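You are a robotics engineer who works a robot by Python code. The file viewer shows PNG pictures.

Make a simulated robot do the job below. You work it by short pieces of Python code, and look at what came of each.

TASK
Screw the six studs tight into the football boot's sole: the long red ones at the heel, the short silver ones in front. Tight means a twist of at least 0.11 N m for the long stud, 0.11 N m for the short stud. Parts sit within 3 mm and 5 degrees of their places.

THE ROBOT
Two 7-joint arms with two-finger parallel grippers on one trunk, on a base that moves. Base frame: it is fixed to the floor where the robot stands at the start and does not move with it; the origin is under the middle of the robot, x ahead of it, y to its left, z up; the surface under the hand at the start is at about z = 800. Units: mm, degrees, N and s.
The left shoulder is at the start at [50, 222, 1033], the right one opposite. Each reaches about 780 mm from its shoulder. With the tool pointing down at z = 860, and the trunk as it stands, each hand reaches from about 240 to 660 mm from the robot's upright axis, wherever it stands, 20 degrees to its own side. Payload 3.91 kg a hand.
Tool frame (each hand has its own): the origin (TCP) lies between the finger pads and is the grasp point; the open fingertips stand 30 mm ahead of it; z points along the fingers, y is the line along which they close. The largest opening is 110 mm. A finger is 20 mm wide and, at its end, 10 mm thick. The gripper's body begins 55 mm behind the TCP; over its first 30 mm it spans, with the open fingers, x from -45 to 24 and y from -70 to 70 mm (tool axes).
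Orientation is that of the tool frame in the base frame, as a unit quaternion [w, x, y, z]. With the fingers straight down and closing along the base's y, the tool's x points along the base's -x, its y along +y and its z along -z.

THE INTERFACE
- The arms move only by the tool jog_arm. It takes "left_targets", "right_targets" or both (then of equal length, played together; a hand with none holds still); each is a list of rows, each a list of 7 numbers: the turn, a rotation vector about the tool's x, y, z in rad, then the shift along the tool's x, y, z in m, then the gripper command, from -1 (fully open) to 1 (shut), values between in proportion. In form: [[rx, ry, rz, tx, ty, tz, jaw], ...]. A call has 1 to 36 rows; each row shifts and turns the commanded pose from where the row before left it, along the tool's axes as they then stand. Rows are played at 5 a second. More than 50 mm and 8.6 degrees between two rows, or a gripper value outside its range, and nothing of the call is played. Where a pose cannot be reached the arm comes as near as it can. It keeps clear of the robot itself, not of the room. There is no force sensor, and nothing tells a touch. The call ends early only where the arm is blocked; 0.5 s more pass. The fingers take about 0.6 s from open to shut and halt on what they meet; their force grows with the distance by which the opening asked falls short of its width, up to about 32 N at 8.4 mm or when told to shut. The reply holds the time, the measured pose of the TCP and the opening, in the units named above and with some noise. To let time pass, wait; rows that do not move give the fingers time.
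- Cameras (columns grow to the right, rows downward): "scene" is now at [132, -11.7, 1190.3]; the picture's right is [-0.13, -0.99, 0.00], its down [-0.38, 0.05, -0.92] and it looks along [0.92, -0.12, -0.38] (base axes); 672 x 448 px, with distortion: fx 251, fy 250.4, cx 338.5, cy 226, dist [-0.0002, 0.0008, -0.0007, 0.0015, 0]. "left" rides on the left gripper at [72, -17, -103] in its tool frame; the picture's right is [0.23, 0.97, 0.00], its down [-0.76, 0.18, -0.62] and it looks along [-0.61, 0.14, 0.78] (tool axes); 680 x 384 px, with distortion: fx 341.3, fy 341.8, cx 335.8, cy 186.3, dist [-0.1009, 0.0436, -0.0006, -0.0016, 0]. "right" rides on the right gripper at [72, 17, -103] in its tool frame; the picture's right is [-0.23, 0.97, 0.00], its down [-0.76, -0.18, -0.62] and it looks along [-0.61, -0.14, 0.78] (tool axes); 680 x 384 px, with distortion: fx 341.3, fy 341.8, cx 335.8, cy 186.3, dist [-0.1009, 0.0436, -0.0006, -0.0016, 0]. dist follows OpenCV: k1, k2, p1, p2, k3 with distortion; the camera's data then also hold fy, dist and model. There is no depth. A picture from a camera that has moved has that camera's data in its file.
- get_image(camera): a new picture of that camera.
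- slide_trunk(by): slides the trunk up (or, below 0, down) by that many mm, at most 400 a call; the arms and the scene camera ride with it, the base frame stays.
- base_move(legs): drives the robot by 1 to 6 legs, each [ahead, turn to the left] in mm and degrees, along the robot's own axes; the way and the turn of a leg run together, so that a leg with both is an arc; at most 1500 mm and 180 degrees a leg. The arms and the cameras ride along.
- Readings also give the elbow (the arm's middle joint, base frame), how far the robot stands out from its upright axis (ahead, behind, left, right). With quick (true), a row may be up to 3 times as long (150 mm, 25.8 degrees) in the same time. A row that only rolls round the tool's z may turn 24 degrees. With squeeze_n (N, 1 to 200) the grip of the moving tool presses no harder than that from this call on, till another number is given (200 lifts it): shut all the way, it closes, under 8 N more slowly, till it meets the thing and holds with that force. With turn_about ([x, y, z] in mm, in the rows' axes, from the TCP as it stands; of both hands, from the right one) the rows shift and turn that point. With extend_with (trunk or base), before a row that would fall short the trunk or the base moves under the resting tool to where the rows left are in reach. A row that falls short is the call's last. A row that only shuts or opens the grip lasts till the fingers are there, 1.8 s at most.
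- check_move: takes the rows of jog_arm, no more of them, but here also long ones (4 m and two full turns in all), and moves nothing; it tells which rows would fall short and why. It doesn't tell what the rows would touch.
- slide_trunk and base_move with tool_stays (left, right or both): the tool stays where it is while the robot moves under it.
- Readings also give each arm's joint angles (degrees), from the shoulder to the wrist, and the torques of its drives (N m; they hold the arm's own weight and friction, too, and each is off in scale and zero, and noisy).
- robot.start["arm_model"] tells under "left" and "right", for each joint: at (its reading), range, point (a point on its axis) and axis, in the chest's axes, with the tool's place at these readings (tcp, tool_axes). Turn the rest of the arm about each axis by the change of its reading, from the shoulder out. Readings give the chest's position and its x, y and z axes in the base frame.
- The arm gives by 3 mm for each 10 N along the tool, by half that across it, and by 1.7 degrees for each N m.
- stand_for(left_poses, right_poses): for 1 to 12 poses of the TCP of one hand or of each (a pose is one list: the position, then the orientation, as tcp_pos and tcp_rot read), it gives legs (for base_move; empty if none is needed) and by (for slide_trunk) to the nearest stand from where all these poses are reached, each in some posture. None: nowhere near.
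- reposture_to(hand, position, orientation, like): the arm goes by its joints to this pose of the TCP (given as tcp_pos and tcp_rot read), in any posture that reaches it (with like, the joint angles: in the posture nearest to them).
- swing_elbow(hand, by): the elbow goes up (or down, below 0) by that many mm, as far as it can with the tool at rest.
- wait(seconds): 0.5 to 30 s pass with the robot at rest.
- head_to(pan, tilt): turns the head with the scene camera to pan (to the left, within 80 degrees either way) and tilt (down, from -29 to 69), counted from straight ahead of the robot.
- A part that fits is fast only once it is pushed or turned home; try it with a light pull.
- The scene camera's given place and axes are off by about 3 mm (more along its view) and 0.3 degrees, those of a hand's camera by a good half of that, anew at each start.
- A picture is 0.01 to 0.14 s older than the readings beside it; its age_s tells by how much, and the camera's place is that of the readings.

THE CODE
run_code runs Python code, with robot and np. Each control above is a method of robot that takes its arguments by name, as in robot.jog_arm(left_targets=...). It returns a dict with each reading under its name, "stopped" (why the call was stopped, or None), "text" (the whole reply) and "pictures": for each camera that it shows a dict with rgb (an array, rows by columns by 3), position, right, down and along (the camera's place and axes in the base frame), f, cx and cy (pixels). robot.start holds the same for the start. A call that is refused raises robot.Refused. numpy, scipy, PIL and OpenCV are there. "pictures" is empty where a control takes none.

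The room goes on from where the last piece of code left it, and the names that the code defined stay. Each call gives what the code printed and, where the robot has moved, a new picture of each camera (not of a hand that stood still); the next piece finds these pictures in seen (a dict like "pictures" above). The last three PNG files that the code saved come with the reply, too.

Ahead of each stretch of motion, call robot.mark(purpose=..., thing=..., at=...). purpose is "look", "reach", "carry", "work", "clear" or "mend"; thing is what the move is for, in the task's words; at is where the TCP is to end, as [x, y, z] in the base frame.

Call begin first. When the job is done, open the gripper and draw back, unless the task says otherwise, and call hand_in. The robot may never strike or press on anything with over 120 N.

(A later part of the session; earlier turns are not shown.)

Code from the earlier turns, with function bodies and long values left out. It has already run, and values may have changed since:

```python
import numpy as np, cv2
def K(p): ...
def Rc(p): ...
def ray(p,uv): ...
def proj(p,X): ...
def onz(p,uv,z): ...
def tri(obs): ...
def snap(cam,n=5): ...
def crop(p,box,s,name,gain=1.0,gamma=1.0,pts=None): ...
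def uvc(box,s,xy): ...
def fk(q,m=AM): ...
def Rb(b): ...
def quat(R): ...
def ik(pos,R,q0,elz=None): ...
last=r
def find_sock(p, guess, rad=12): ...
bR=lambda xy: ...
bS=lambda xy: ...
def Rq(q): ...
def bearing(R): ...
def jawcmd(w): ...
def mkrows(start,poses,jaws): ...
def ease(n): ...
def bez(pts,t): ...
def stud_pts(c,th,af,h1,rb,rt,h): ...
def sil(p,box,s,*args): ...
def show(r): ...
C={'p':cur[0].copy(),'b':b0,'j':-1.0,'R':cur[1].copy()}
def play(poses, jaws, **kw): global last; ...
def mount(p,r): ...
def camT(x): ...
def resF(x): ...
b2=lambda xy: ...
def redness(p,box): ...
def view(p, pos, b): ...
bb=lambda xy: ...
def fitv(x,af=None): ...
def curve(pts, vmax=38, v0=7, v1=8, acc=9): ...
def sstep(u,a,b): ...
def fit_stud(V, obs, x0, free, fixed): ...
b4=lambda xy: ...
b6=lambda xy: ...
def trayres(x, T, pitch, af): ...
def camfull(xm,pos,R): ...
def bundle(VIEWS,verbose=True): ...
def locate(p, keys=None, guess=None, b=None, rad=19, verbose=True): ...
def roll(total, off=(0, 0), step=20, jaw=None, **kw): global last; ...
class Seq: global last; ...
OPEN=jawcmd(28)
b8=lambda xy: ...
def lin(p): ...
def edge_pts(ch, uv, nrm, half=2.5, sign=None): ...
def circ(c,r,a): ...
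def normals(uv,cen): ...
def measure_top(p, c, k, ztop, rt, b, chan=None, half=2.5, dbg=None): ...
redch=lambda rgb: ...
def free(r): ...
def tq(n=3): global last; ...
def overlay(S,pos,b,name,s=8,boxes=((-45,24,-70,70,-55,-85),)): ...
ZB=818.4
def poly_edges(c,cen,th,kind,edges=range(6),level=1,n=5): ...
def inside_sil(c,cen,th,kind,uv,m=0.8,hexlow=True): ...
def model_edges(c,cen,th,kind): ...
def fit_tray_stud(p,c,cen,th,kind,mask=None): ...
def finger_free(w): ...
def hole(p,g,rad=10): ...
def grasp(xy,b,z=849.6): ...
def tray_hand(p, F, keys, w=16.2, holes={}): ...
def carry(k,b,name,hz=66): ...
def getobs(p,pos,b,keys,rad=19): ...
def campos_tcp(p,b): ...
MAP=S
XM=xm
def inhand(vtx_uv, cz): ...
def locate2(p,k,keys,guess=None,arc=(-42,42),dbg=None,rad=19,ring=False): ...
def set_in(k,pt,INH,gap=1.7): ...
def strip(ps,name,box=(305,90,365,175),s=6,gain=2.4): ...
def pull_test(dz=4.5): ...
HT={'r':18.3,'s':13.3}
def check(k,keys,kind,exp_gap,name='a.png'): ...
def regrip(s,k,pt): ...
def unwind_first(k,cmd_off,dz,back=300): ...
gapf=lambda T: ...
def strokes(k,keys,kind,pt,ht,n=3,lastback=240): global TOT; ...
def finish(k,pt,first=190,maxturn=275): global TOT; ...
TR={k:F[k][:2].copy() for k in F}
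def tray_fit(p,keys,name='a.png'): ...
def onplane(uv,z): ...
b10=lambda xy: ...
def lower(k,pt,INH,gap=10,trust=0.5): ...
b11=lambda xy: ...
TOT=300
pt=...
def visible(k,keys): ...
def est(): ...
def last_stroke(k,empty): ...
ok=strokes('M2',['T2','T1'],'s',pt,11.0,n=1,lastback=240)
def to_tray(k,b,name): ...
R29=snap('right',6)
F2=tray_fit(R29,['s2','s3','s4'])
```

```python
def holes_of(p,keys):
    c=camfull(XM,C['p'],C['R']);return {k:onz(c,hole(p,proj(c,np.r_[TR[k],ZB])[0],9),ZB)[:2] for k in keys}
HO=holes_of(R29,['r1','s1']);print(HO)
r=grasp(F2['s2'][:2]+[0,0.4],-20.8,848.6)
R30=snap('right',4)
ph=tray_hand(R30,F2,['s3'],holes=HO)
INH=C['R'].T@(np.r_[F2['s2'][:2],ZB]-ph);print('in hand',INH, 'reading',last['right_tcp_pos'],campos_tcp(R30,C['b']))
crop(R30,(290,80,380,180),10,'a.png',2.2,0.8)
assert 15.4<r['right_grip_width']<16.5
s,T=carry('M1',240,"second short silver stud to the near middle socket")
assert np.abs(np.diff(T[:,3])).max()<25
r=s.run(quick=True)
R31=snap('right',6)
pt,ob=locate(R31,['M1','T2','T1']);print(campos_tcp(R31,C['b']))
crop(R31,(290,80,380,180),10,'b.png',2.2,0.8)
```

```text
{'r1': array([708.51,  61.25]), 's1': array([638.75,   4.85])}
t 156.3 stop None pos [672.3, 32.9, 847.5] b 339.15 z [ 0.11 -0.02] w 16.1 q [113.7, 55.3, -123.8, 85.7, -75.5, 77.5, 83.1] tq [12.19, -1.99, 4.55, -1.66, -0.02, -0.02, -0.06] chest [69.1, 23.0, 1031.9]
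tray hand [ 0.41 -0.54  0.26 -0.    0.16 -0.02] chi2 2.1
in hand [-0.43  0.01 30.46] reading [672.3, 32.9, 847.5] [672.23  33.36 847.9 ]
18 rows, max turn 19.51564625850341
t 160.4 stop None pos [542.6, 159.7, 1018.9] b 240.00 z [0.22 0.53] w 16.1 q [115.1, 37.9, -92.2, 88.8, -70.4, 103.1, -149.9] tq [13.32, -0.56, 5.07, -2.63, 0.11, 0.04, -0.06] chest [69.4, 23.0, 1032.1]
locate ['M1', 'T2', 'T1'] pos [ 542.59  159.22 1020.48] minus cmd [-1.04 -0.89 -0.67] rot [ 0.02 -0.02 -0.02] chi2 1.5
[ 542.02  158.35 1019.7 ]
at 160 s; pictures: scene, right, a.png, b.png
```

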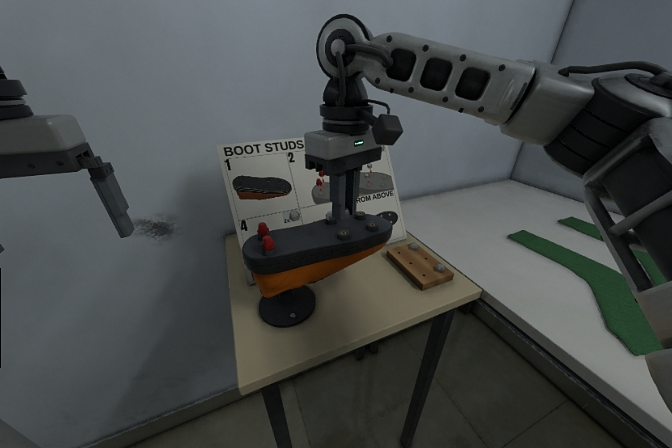

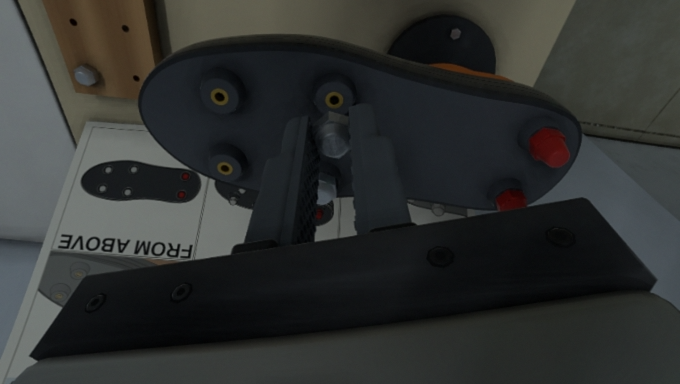

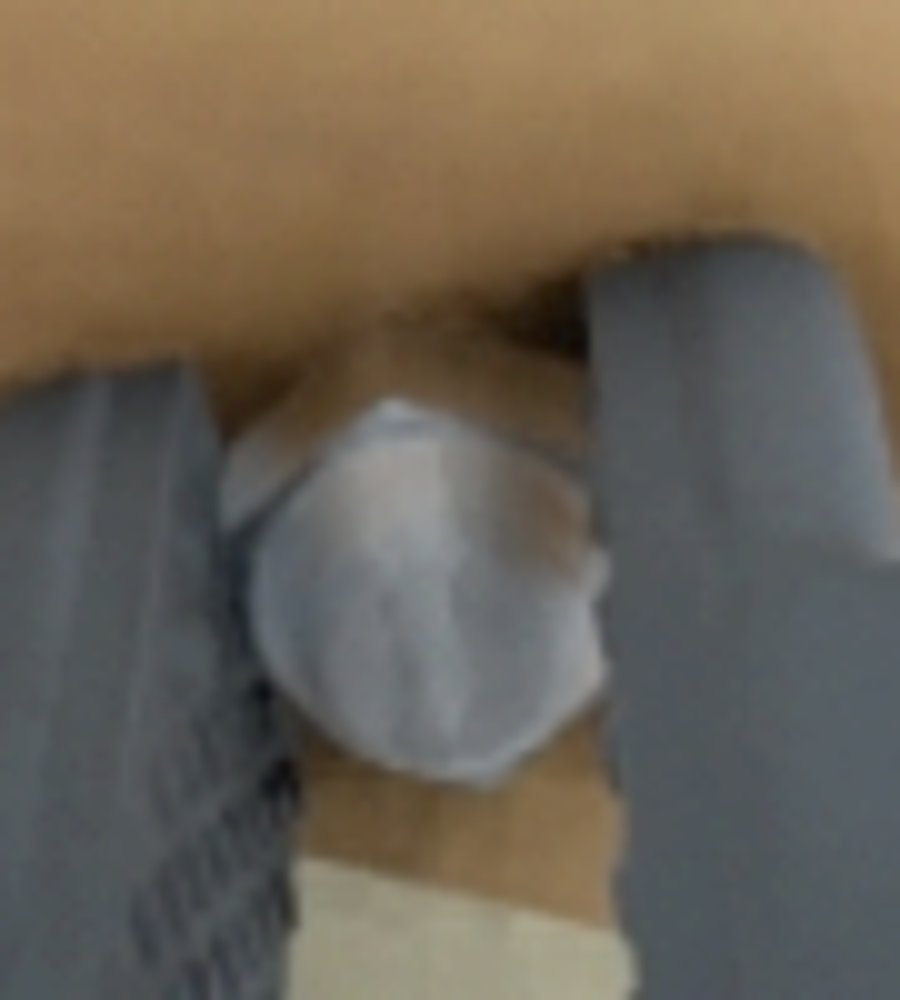

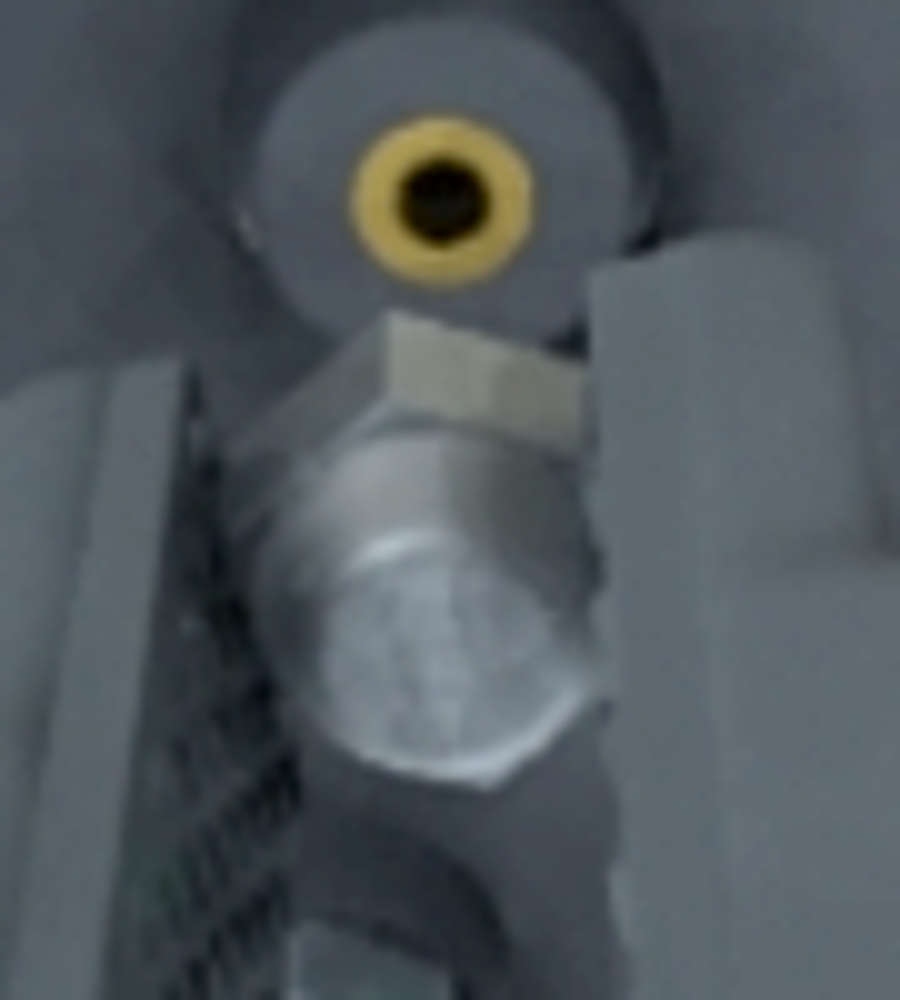

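```python
INH=np.array([-0.25,-0.02,30.5])
want=lower('M1',pt,INH,trust=0.9)
R32=snap('right',6)
pt=locate2(R32,'M1',['T2','T1'],guess=want,dbg='a.png');print('error',pt-want,campos_tcp(R32,C['b']))
assert np.linalg.norm(pt-want)<3
FREEOFF=pt-C['p']
robot.mark(purpose="work",thing="set the second short silver stud into its socket and screw it tight",at=list(MAP['M1']+[0,0,32]))
want=set_in('M1',pt,INH,gap=1.5)
R33=snap('right',6)
pt=locate2(R33,'M1',['T2','T1'],guess=want+[0,0,2],dbg='b.png');print('stud base minus socket',pt+C['R']@INH-MAP['M1'],campos_tcp(R33,C['b']))
```

```text
t 161.4 stop None pos [542.3, 161.3, 994.6] b 239.75 z [0.18 0.37] w 16.1 q [112.6, 38.8, -93.0, 91.0, -72.3, 100.4, -149.1] tq [13.48, -1.13, 4.87, -2.44, 0.0, 0.06, -0.09] chest [69.4, 23.0, 1032.1]
locate2 ['T2', 'T1'] pos [543.54 160.38 995.23] minus cmd [-0.89 -0.32 -1.02] without rim [-1.41 -0.31 -0.32] rot [ 0.04 -0.03 -0.07] chi2 5.1
error [ 0.05  0.48 -0.42] [542.02 160.65 994.9 ]
t 162.4 stop None pos [543.1, 160.7, 989.2] b 239.85 z [0.24 0.27] w 16.1 q [112.0, 39.1, -93.2, 91.6, -72.6, 99.9, -148.9] tq [12.3, -0.87, 4.25, -2.59, -0.34, -0.05, -0.13] chest [69.1, 23.1, 1032.1]
locate2 ['T2', 'T1'] pos [543.35 159.84 989.66] minus cmd [-1.03 -0.39  1.49] without rim [-1.33 -0.46  1.8 ] rot [ 0.03 -0.02 -0.15] chi2 3.2
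stud base minus socket [-0.14 -0.07  4.01] [542.82 159.35 989.6 ]
at 162 s; pictures: scene, right, a.png, b.png
```

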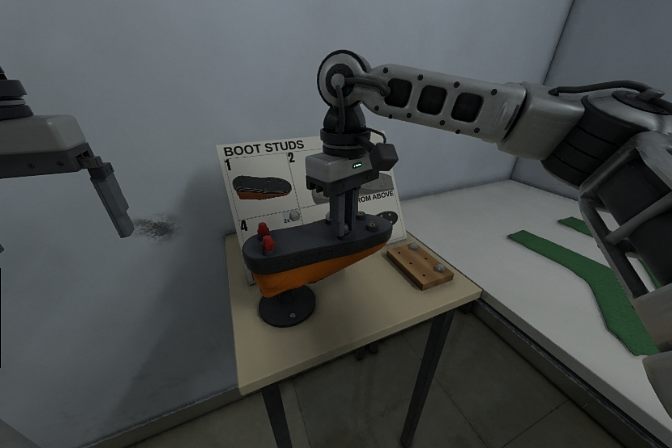

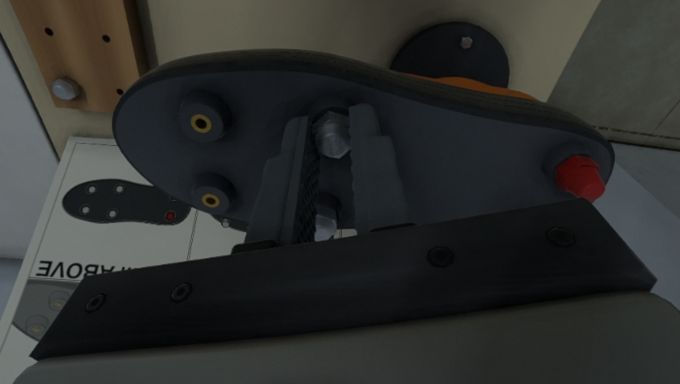

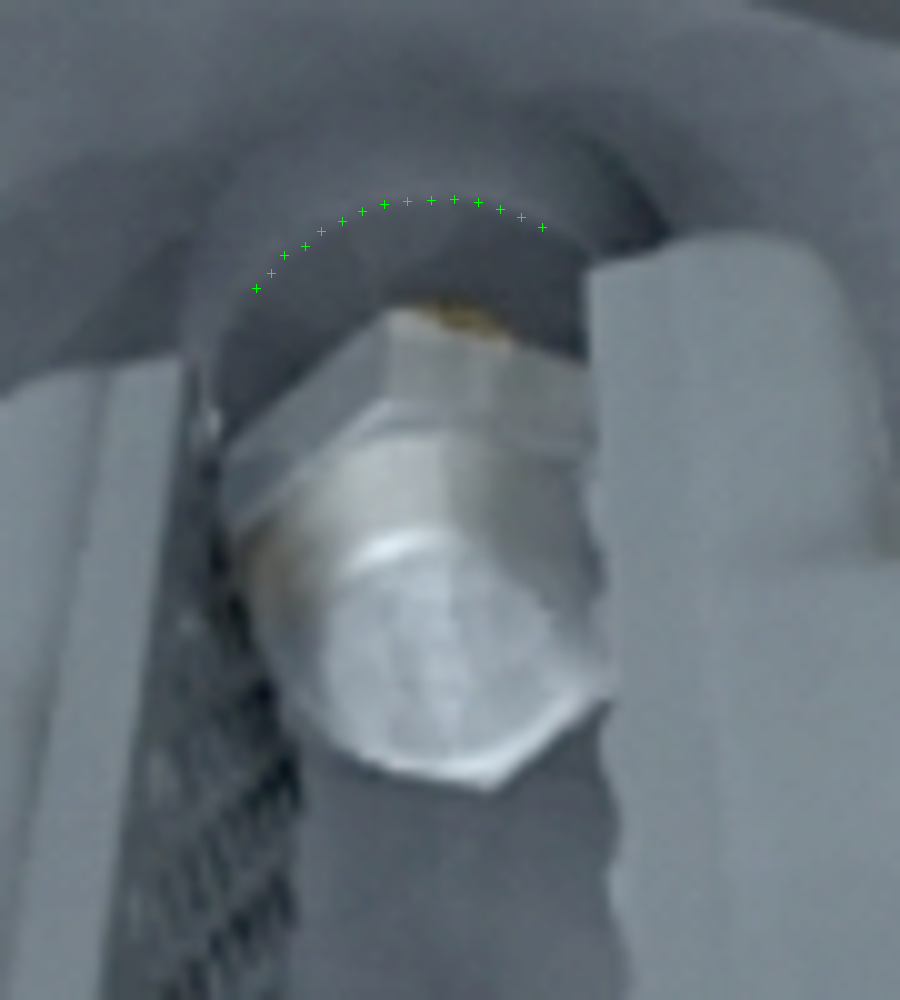

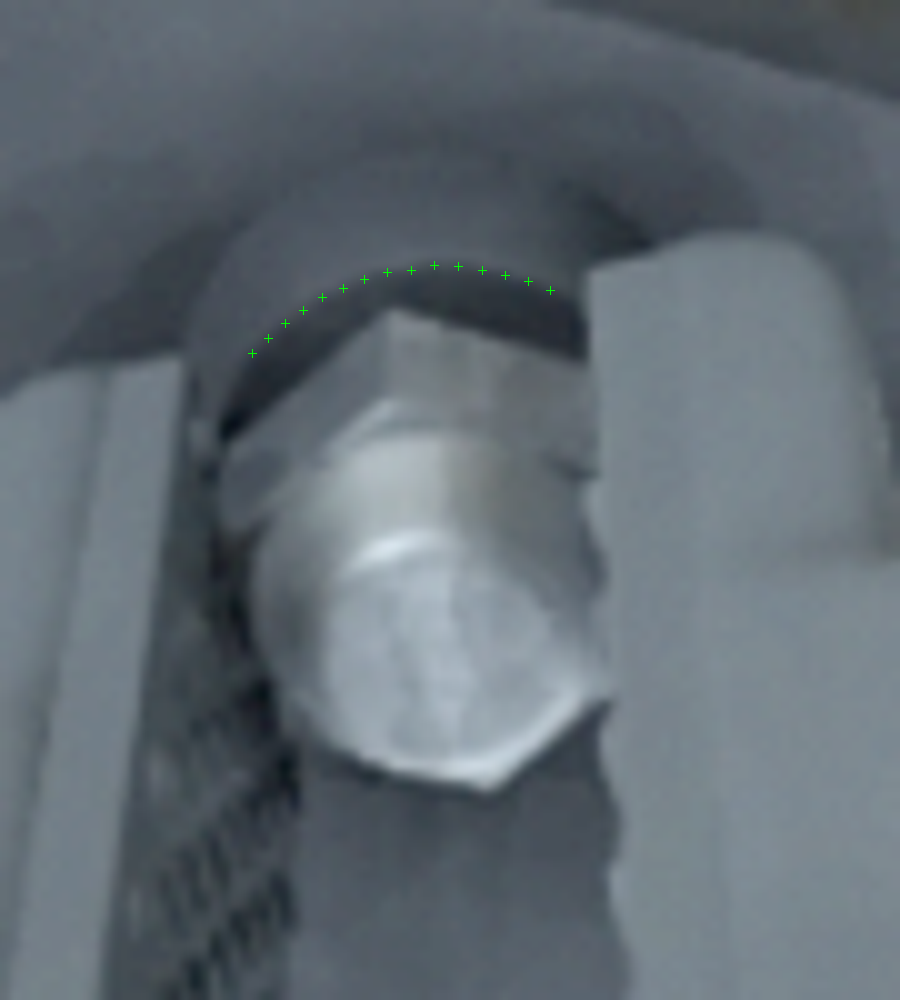

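```python
def finish(k,pt,first=215,maxturn=270):
    global TOT
    r=regrip(Seq(),k,pt).roll(first).run();TOT+=first;done=first;t=r['right_joint torques'][6]
    while done<maxturn and r['stopped'] is None:
        if t>0.19 or r['right_grip_width']>16.7: break
        a=20 if (TOT<1425 and t<0.08) else (11 if TOT<1440 else 6)
        r=Seq().roll(a).run();TOT+=a;done+=a;t=r['right_joint torques'][6];print('TOT',TOT)
    m=tq(1);print('twist about %.2f N m'%((t+m)/2+0.08));return m
def last_stroke(k,empty):
    p=snap('right',4);ks=visible(k,empty)
    pt=locate2(p,k,ks,guess=(est()+campos_tcp(p,C['b']))/2,dbg='b.png')
    assert np.linalg.norm(pt-MAP[k]-[0,0,32.2])<3.5
    m=finish(k,pt)
    p=snap('right',4);crop(p,(290,80,380,180),10,'c.png',2.6,0.7);return m
def screw_on(k,empty,off):
    global TOT
    r=Seq().roll(300).run();TOT=300
    sh,Ra,Rb_=pull_test(4.5)
    if np.abs(sh).max()>0.6: print('pull moved it');return False
    unwind_first(k,off,3.0)
    return strokes(k,visible(k,empty),'s',None,12.5,n=3,lastback=240)
ok=screw_on('M1',['T1','T2'],np.array([-0.8,-0.6,-0.6]))
print(ok,TOT,C['b'])
```

```text
t 165.5 stop None pos [543.5, 160.8, 988.2] b 299.59 z [0.02 0.26] w 16.1 q [135.8, 31.7, -128.5, 91.7, -52.2, 80.7, 141.3] tq [11.23, -1.21, 2.5, -3.54, -0.16, 0.68, 0.0] chest [70.2, 22.8, 1032.4]
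t 166.0 stop None pos [543.6, 160.8, 988.2] b 299.59 z [-0.04  0.15] w 16.1 q [135.8, 31.6, -128.4, 91.6, -52.1, 80.9, 141.3] tq [15.82, -0.4, 4.65, -5.02, -0.19, 1.02, -0.11] chest [70.6, 23.0, 1032.2]
boss shift in picture under the pull (px) [0. 0.] score 0.99
t 170.0 stop None pos [543.0, 161.0, 986.7] b 239.84 z [-0.02  0.26] w 27.7 q [110.1, 39.0, -91.2, 91.4, -73.9, 100.8, -148.6] tq [13.69, -0.57, 4.95, -2.33, 0.05, 0.08, -0.13] chest [70.3, 22.6, 1032.9]
locate2 ['T1', 'T2'] pos [543.54 160.95 986.96] minus cmd [-0.9   0.25 -0.99] without rim [-1.07  0.1  -0.95] rot [ 0.02  0.03 -0.17] chi2 2.4
TOT 300 top above socket 16.26 rim ref 0.14 expected gap 2.53
t 173.7 stop None pos [542.7, 160.6, 986.4] b 300.25 z [0.06 0.1 ] w 15.8 q [134.4, 32.4, -126.5, 91.9, -53.8, 81.5, 141.9] tq [14.57, -0.69, 4.04, -4.76, -0.04, 0.85, -0.01] chest [70.6, 22.9, 1032.4]
t 177.2 stop None pos [543.3, 160.1, 987.2] b 240.10 z [0.09 0.32] w 27.7 q [110.1, 39.3, -90.8, 91.8, -73.8, 101.1, -148.7] tq [13.24, 0.07, 4.98, -2.35, -0.05, 0.01, -0.11] chest [70.3, 22.5, 1032.5]
locate2 ['T1', 'T2'] pos [543.11 159.11 988.46] minus cmd [-1.42 -0.76  0.11] without rim [-1.49 -0.83  0.11] rot [ 0.01  0.   -0.07] chi2 2.7
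TOT 600 top above socket 15.65 rim ref 0.16 expected gap 1.87
t 181.0 stop None pos [544.7, 160.4, 987.4] b 299.49 z [ 0.3  -0.17] w 15.8 q [133.9, 32.5, -125.8, 91.6, -54.3, 82.3, 142.8] tq [11.5, -2.13, 3.71, -3.8, 0.17, -0.43, 0.01] chest [70.2, 22.3, 1032.5]
t 184.5 stop None pos [545.1, 159.7, 985.9] b 240.00 z [0.18 0.37] w 27.6 q [110.3, 39.4, -91.9, 92.0, -74.0, 100.0, -148.9] tq [12.87, 0.02, 4.53, -2.27, -0.01, 0.0, -0.06] chest [69.3, 23.4, 1035.6]
locate2 ['T1', 'T2'] pos [544.34 160.05 987.13] minus cmd [-0.71 -0.81 -0.1 ] without rim [-1.15 -0.82  0.48] rot [ 0.03 -0.03  0.  ] chi2 2.8
TOT 900 top above socket 15.07 rim ref 0.15 expected gap 1.20
t 188.0 stop None pos [543.6, 161.5, 985.0] b 299.84 z [ 0.34 -0.33] w 16.0 q [133.6, 32.6, -125.5, 91.7, -54.6, 82.4, 142.6] tq [14.87, -1.12, 5.75, -4.34, 0.0, 0.2, -0.05] chest [70.6, 23.3, 1032.4]
t 191.1 stop None pos [541.4, 160.0, 986.0] b 180.00 z [0.   0.11] w 28.1 q [113.9, 39.0, -96.5, 91.8, -71.1, 98.0, -89.6] tq [12.97, -0.09, 5.32, -2.23, -0.08, 0.03, -0.11] chest [70.4, 23.3, 1032.2]
True 1200 179.99999999999991
at 191 s; pictures: scene, right, a.png, b.png, c.png
```

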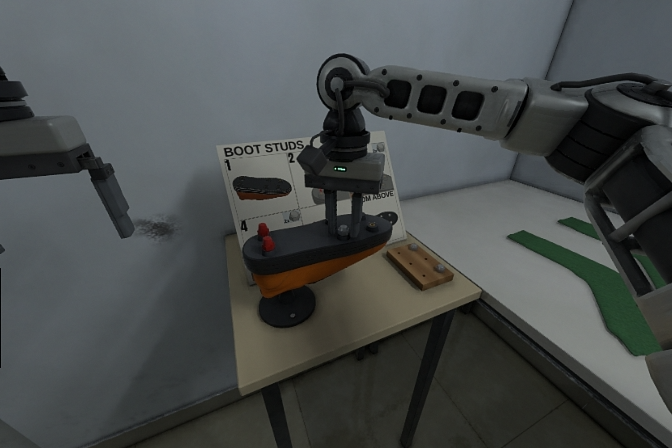

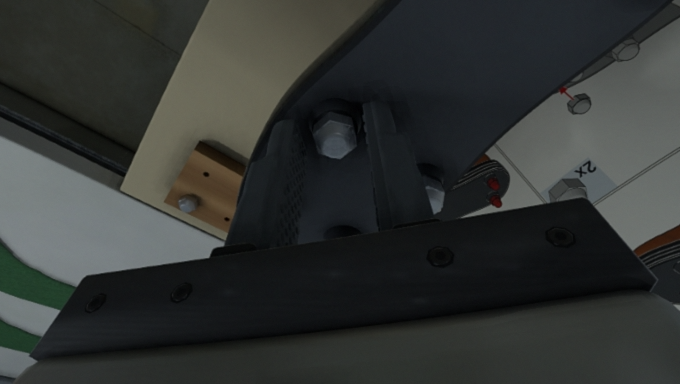

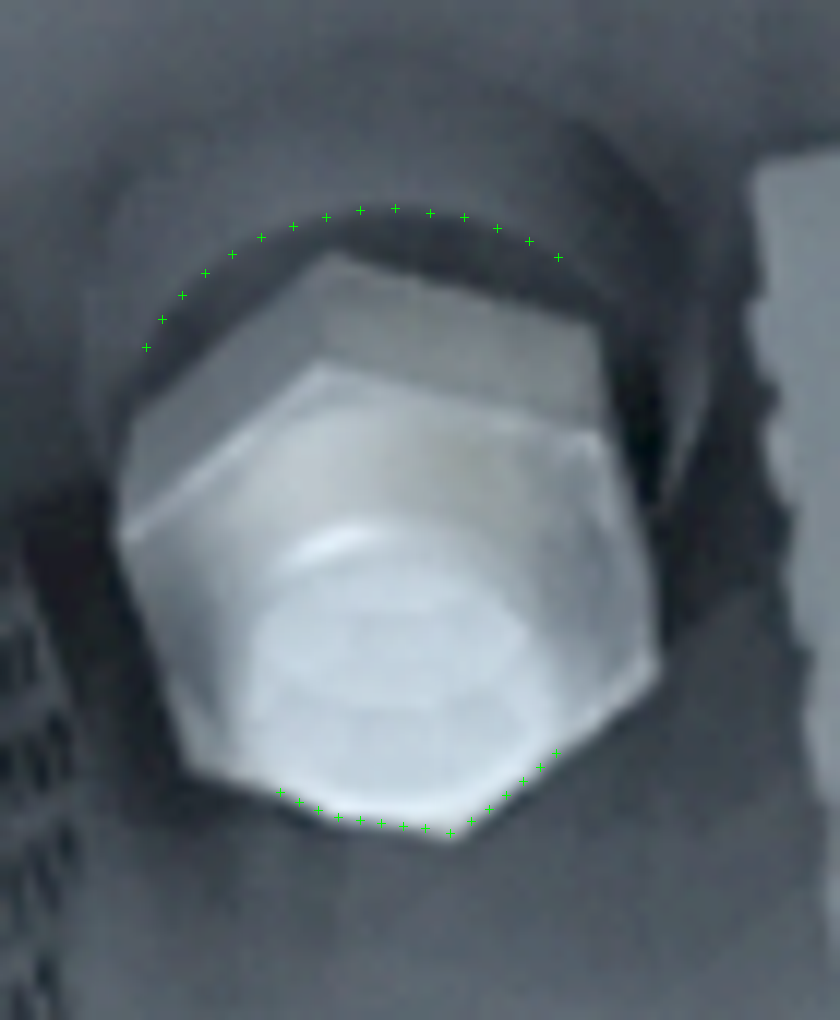

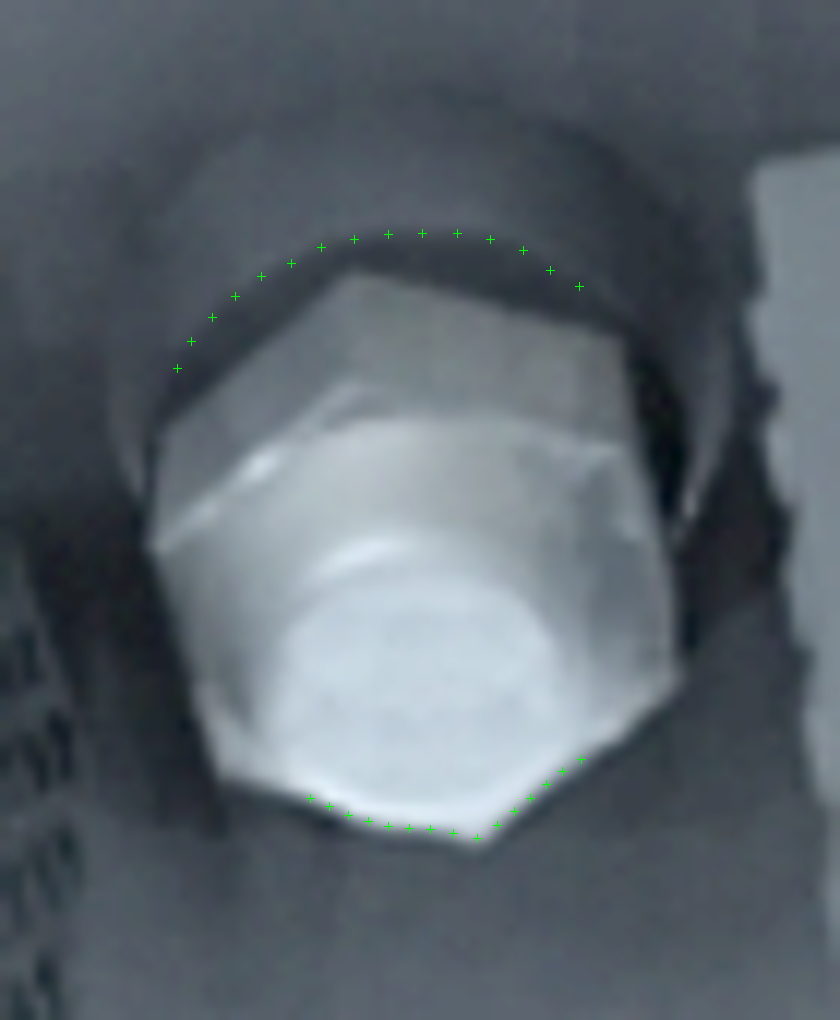

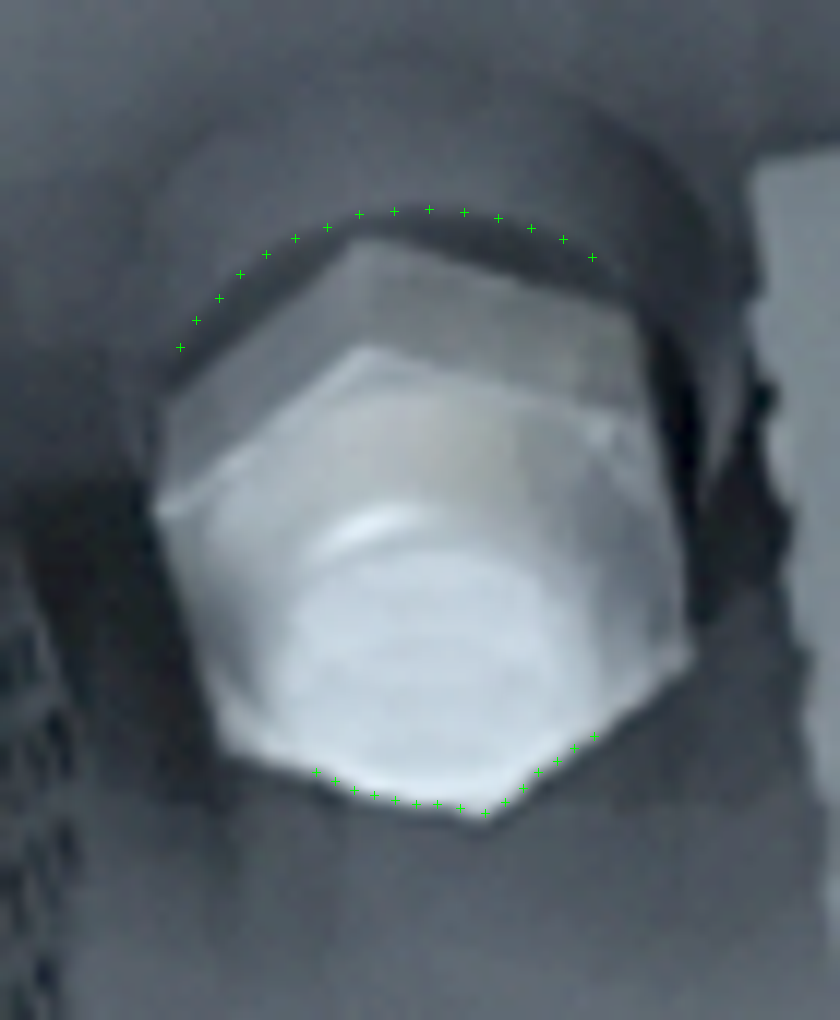

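```python
m=last_stroke('M1',['T1','T2'])
```

```text
locate2 [] pos [543.14 159.77 986.87] minus cmd [-1.2  -1.15 -0.58] without rim [-2.35 -0.72 -0.95] rot [-0. -0.  0.] chi2 3.8
t 194.0 stop None pos [544.8, 160.7, 985.8] b 324.61 z [0.36 0.01] w 15.7 q [131.3, 34.0, -121.7, 91.8, -57.2, 84.4, 119.3] tq [15.24, -1.16, 5.29, -3.57, 0.24, 0.38, -0.08] chest [70.8, 23.4, 1031.9]
t 194.6 stop None pos [544.6, 160.5, 985.7] b 304.82 z [0.31 0.1 ] w 15.7 q [132.9, 33.2, -124.2, 91.9, -55.6, 82.9, 138.1] tq [14.21, -1.38, 5.59, -3.09, 0.69, -0.17, 0.13] chest [70.8, 23.1, 1032.0]
TOT 1435
t 195.1 stop None pos [544.3, 160.9, 985.8] b 294.49 z [0.32 0.07] w 16.2 q [133.8, 32.7, -125.6, 91.9, -54.5, 82.1, 147.9] tq [14.37, -1.47, 5.32, -5.12, 0.31, 0.0, 0.32] chest [70.8, 23.2, 1031.9]
TOT 1446
tq7 [0.36] mean 0.360 w 16.2
twist about 0.42 N m
at 196 s; pictures: scene, right, b.png, c.png
```

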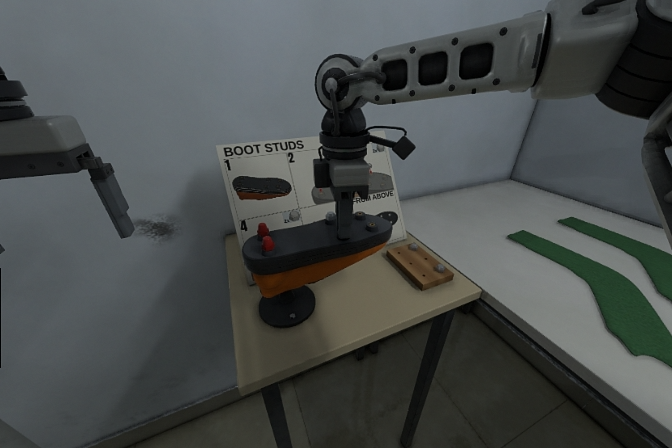

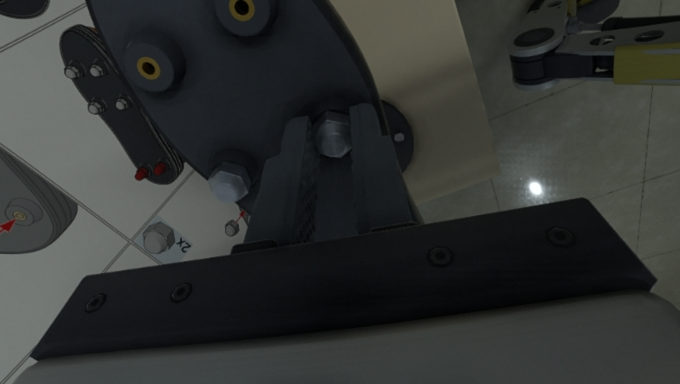

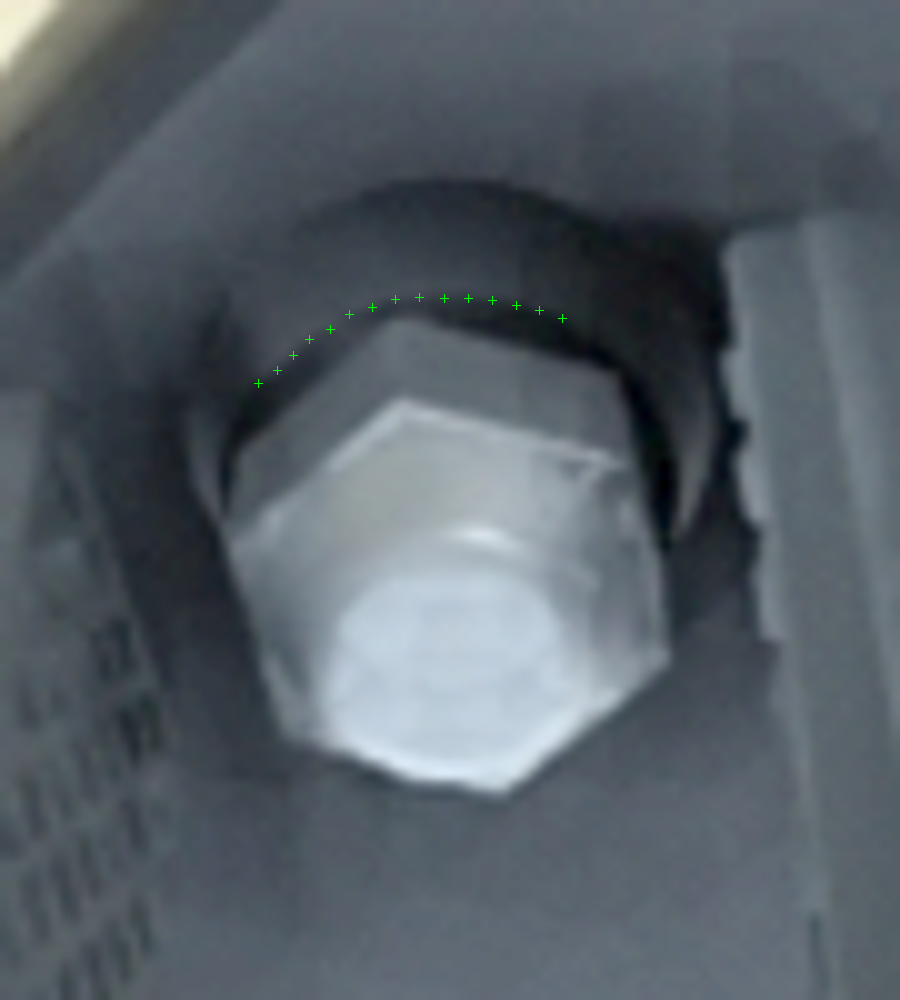

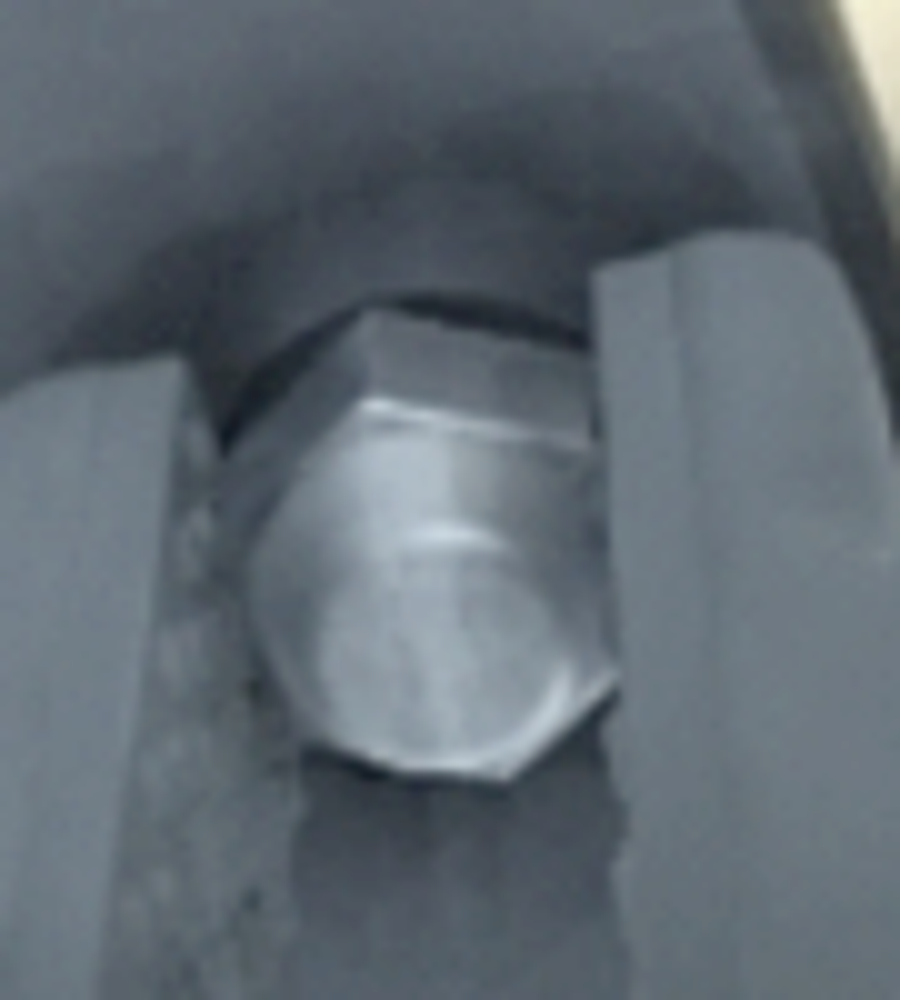

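```python
r=to_tray('s4',-20.8,"third short silver stud")
R34=snap('right',6);F2=tray_fit(R34,['s4','s3'])
TR['r2']=np.array([700.8,-0.2])
c=camfull(XM,C['p'],C['R']);print({k:proj(c,np.r_[TR[k],ZB])[0] for k in TR})
```

```text
t 196.2 stop None pos [542.6, 162.1, 987.9] b 293.67 z [0.22 0.13] w 28.2 q [134.0, 32.5, -125.6, 91.7, -54.3, 82.2, 148.7] tq [12.66, -1.74, 3.73, -3.84, 0.05, 0.05, -0.05] chest [70.4, 23.3, 1032.1]
t 199.4 stop None pos [734.6, 29.7, 884.7] b 339.27 z [ 0. -0.] w 28.2 q [113.9, 48.1, -125.2, 65.1, -68.5, 81.9, 68.7] tq [14.2, -2.13, 4.08, -2.44, -0.04, 0.03, -0.07] chest [70.3, 23.2, 1032.3]
s4 [735.48  27.92 189.34] [ 0.15 -0.2 ] 28 0.2 0.14
s3 [664.99 -28.99 188.77] [-0.4 -0.4] 24 0.19 0.27
{'r1': array([313.19, 160.65]), 's4': array([333.96,  95.39]), 's2': array([382.41, 178.25]), 's1': array([445.29, 194.34]), 's3': array([481.08, 139.46]), 'r2': array([411.24, 117.67])}
at 199 s; pictures: scene, right, a.png
```

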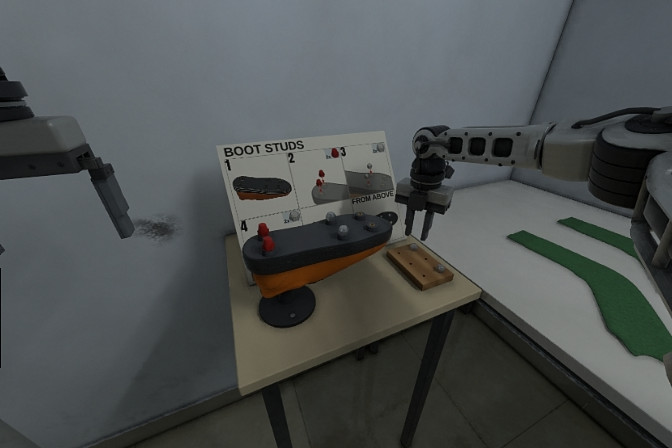

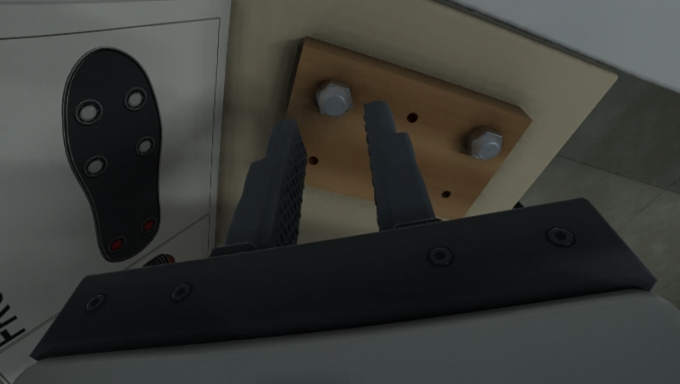

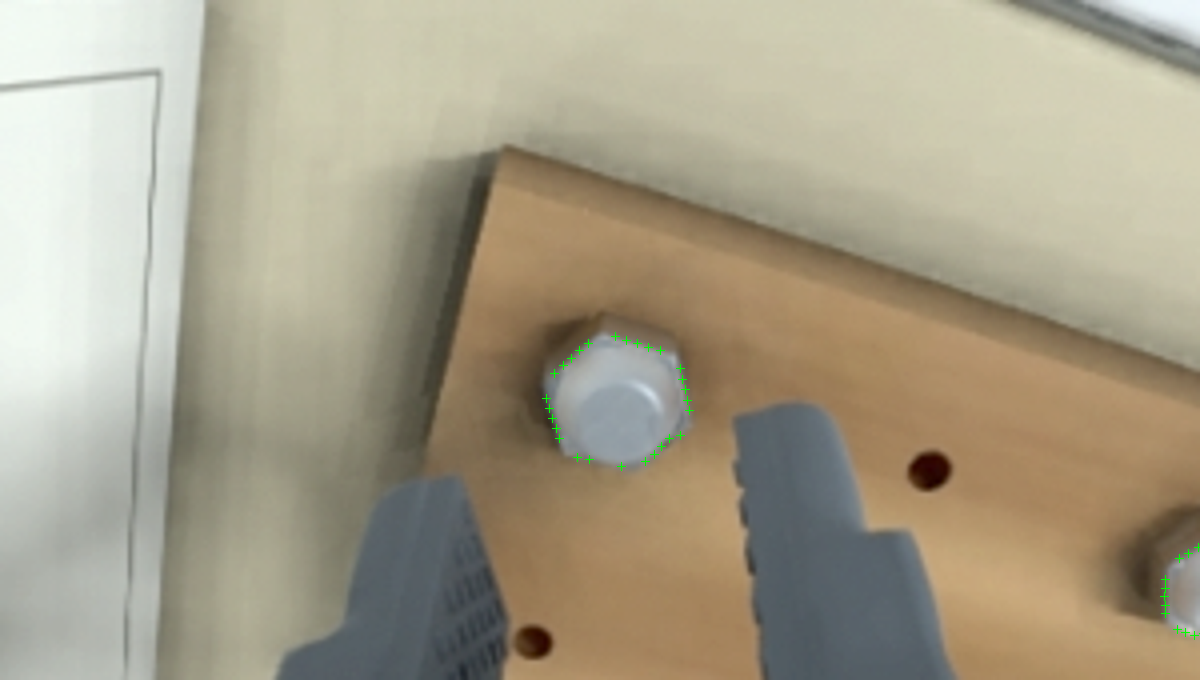

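```python
HO=holes_of(R34,['r2']);print(HO)
r=grasp(F2['s4'][:2]+[0,0.4],-20.8,848.7)
R35=snap('right',4)
ph=tray_hand(R35,F2,['s3'],holes=HO)
INH=C['R'].T@(np.r_[F2['s4'][:2],ZB]-ph);print('in hand',INH, 'reading',last['right_tcp_pos'],campos_tcp(R35,C['b']))
crop(R35,(290,80,380,180),10,'a.png',2.2,0.8)
assert 15.4<r['right_grip_width']<16.5
s,T=carry('T2',226,"third short silver stud to the far toe socket");print(T)
assert np.abs(np.diff(T[:,3])).max()<25
r=s.run(quick=True)
R36=snap('right',6)
pt,ob=locate(R36,['T2','T1']);print(campos_tcp(R36,C['b']))
crop(R36,(290,80,380,180),10,'b.png',2.2,0.8)
```

```text
{'r2': array([700.8 ,  -0.64])}
t 201.0 stop None pos [734.9, 28.1, 847.9] b 339.27 z [ 0. -0.] w 15.8 q [109.9, 48.5, -125.4, 65.9, -69.4, 77.5, 69.2] tq [14.09, -2.87, 4.05, -3.07, 0.0, 0.11, -0.1] chest [70.3, 23.2, 1032.3]
tray hand [-0.86 -0.25  0.19  0.02 -0.01  0.05] chi2 0.4
in hand [ 0.86 -0.16 30.49] reading [734.9, 28.1, 847.9] [734.13  28.46 848.4 ]
17 rows, max turn 19.96176470588236
[[ 735.48   28.32  855.39  -20.8 ]
 [ 735.48   28.32  869.73  -20.8 ]
 [ 735.48   28.32  890.76  -20.8 ]
 [ 735.47   28.33  911.79  -11.73]
 [ 735.06   28.77  932.81    6.42]
 [ 734.11   29.76  953.8    26.38]
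 [ 732.3    31.65  974.64   46.34]
 [ 727.69   36.5   994.54   66.31]
 [ 720.34   44.2  1012.62   86.27]
 [ 709.18   55.91 1025.88  106.23]
 [ 695.62   70.14 1032.9   126.19]
 [ 681.11   85.36 1032.92  146.15]
 [ 666.61  100.57 1032.24  166.11]
 [ 652.16  115.73 1030.4   186.08]
 [ 637.85  130.75 1026.96  206.04]
 [ 627.61  141.49 1023.3   220.56]
 [ 622.55  146.79 1021.09  226.  ]]
t 204.9 stop None pos [619.6, 146.4, 1022.0] b 225.90 z [ 0.41 -0.07] w 15.8 q [116.0, 36.8, -98.2, 72.5, -72.6, 103.3, -152.2] tq [14.26, -0.86, 4.89, -2.32, 0.04, 0.03, -0.09] chest [70.4, 23.2, 1032.1]
locate ['T2'] pos [ 621.08  146.66 1020.49] minus cmd [-1.48 -0.13 -0.6 ] rot [-0.  0. -0.] chi2 0.0
[ 619.14  146.58 1023.4 ]
at 205 s; pictures: scene, right, a.png, b.png
```

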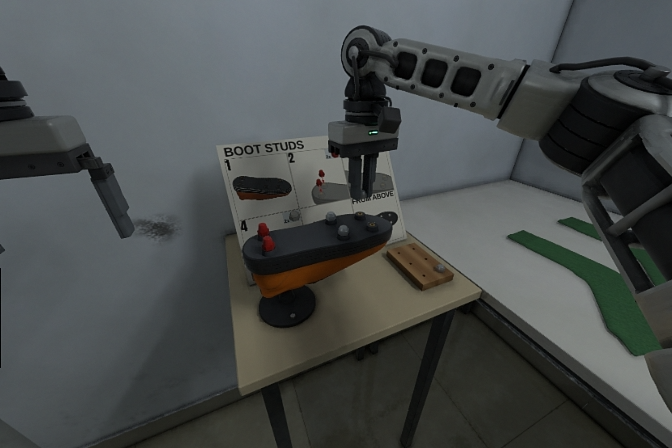

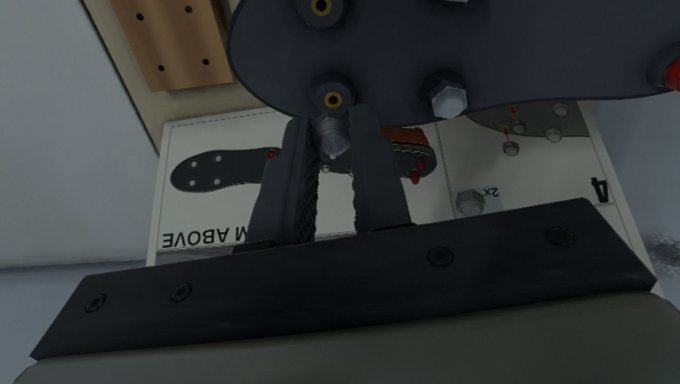

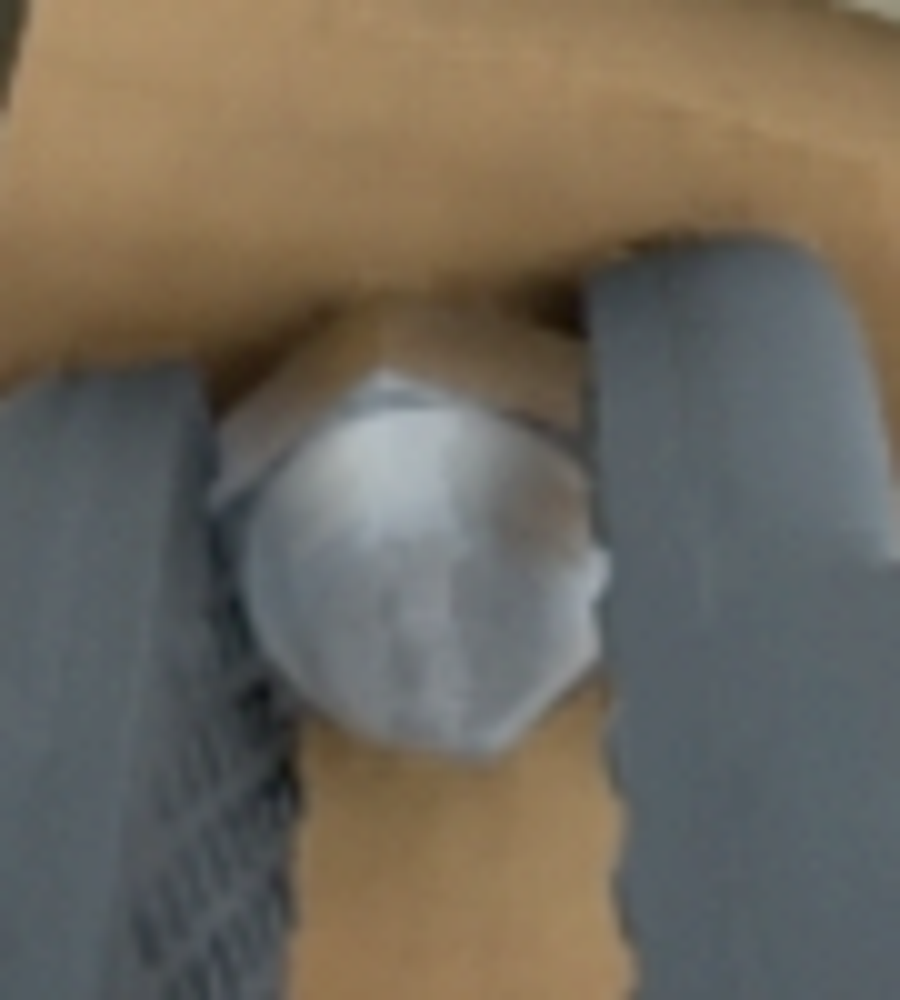

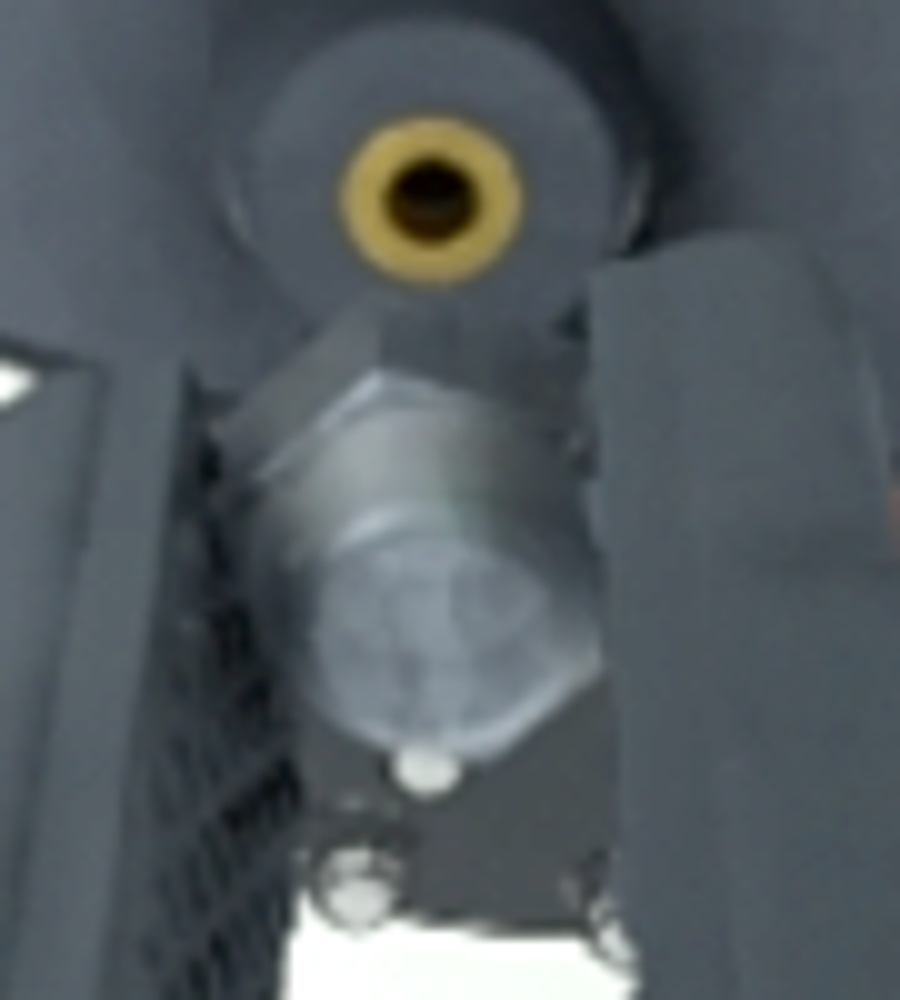

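```python
INH=np.array([1.0,-0.1,30.5])
pt=np.array([620.4,146.2,1022.0])
want=lower('T2',pt,INH,trust=0.7)
R37=snap('right',6);g=(est()+campos_tcp(R37,C['b']))/2
pt=locate2(R37,'T2',['T1'],guess=g,dbg='a.png');print('error',pt-want,campos_tcp(R37,C['b']))
c=camfull(XM,pt,C['R']);a=np.linspace(0,2*np.pi,24,endpoint=False)
crop(R37,(280,0,520,170),5,'b.png',2.6,0.7,pts=proj(c,np.vstack([circ(MAP[k],10,a) for k in ('T1','T2','M2','M1')])))
```

```text
t 206.0 stop None pos [623.9, 148.5, 993.3] b 225.54 z [0.21 0.09] w 15.8 q [113.2, 37.9, -98.8, 74.7, -74.1, 100.2, -151.6] tq [14.55, -0.91, 4.93, -2.15, 0.02, 0.03, -0.08] chest [70.4, 23.2, 1032.1]
locate2 [] pos [624.01 147.55 993.72] minus cmd [-0.67 -0.45 -1.24] without rim [-1.46 -0.15 -1.35] rot [-0. -0.  0.] chi2 2.7
error [ 0.84 -0.03 -1.88] [622.54 147.18 993.9 ]
at 206 s; pictures: scene, right, a.png, b.png
```

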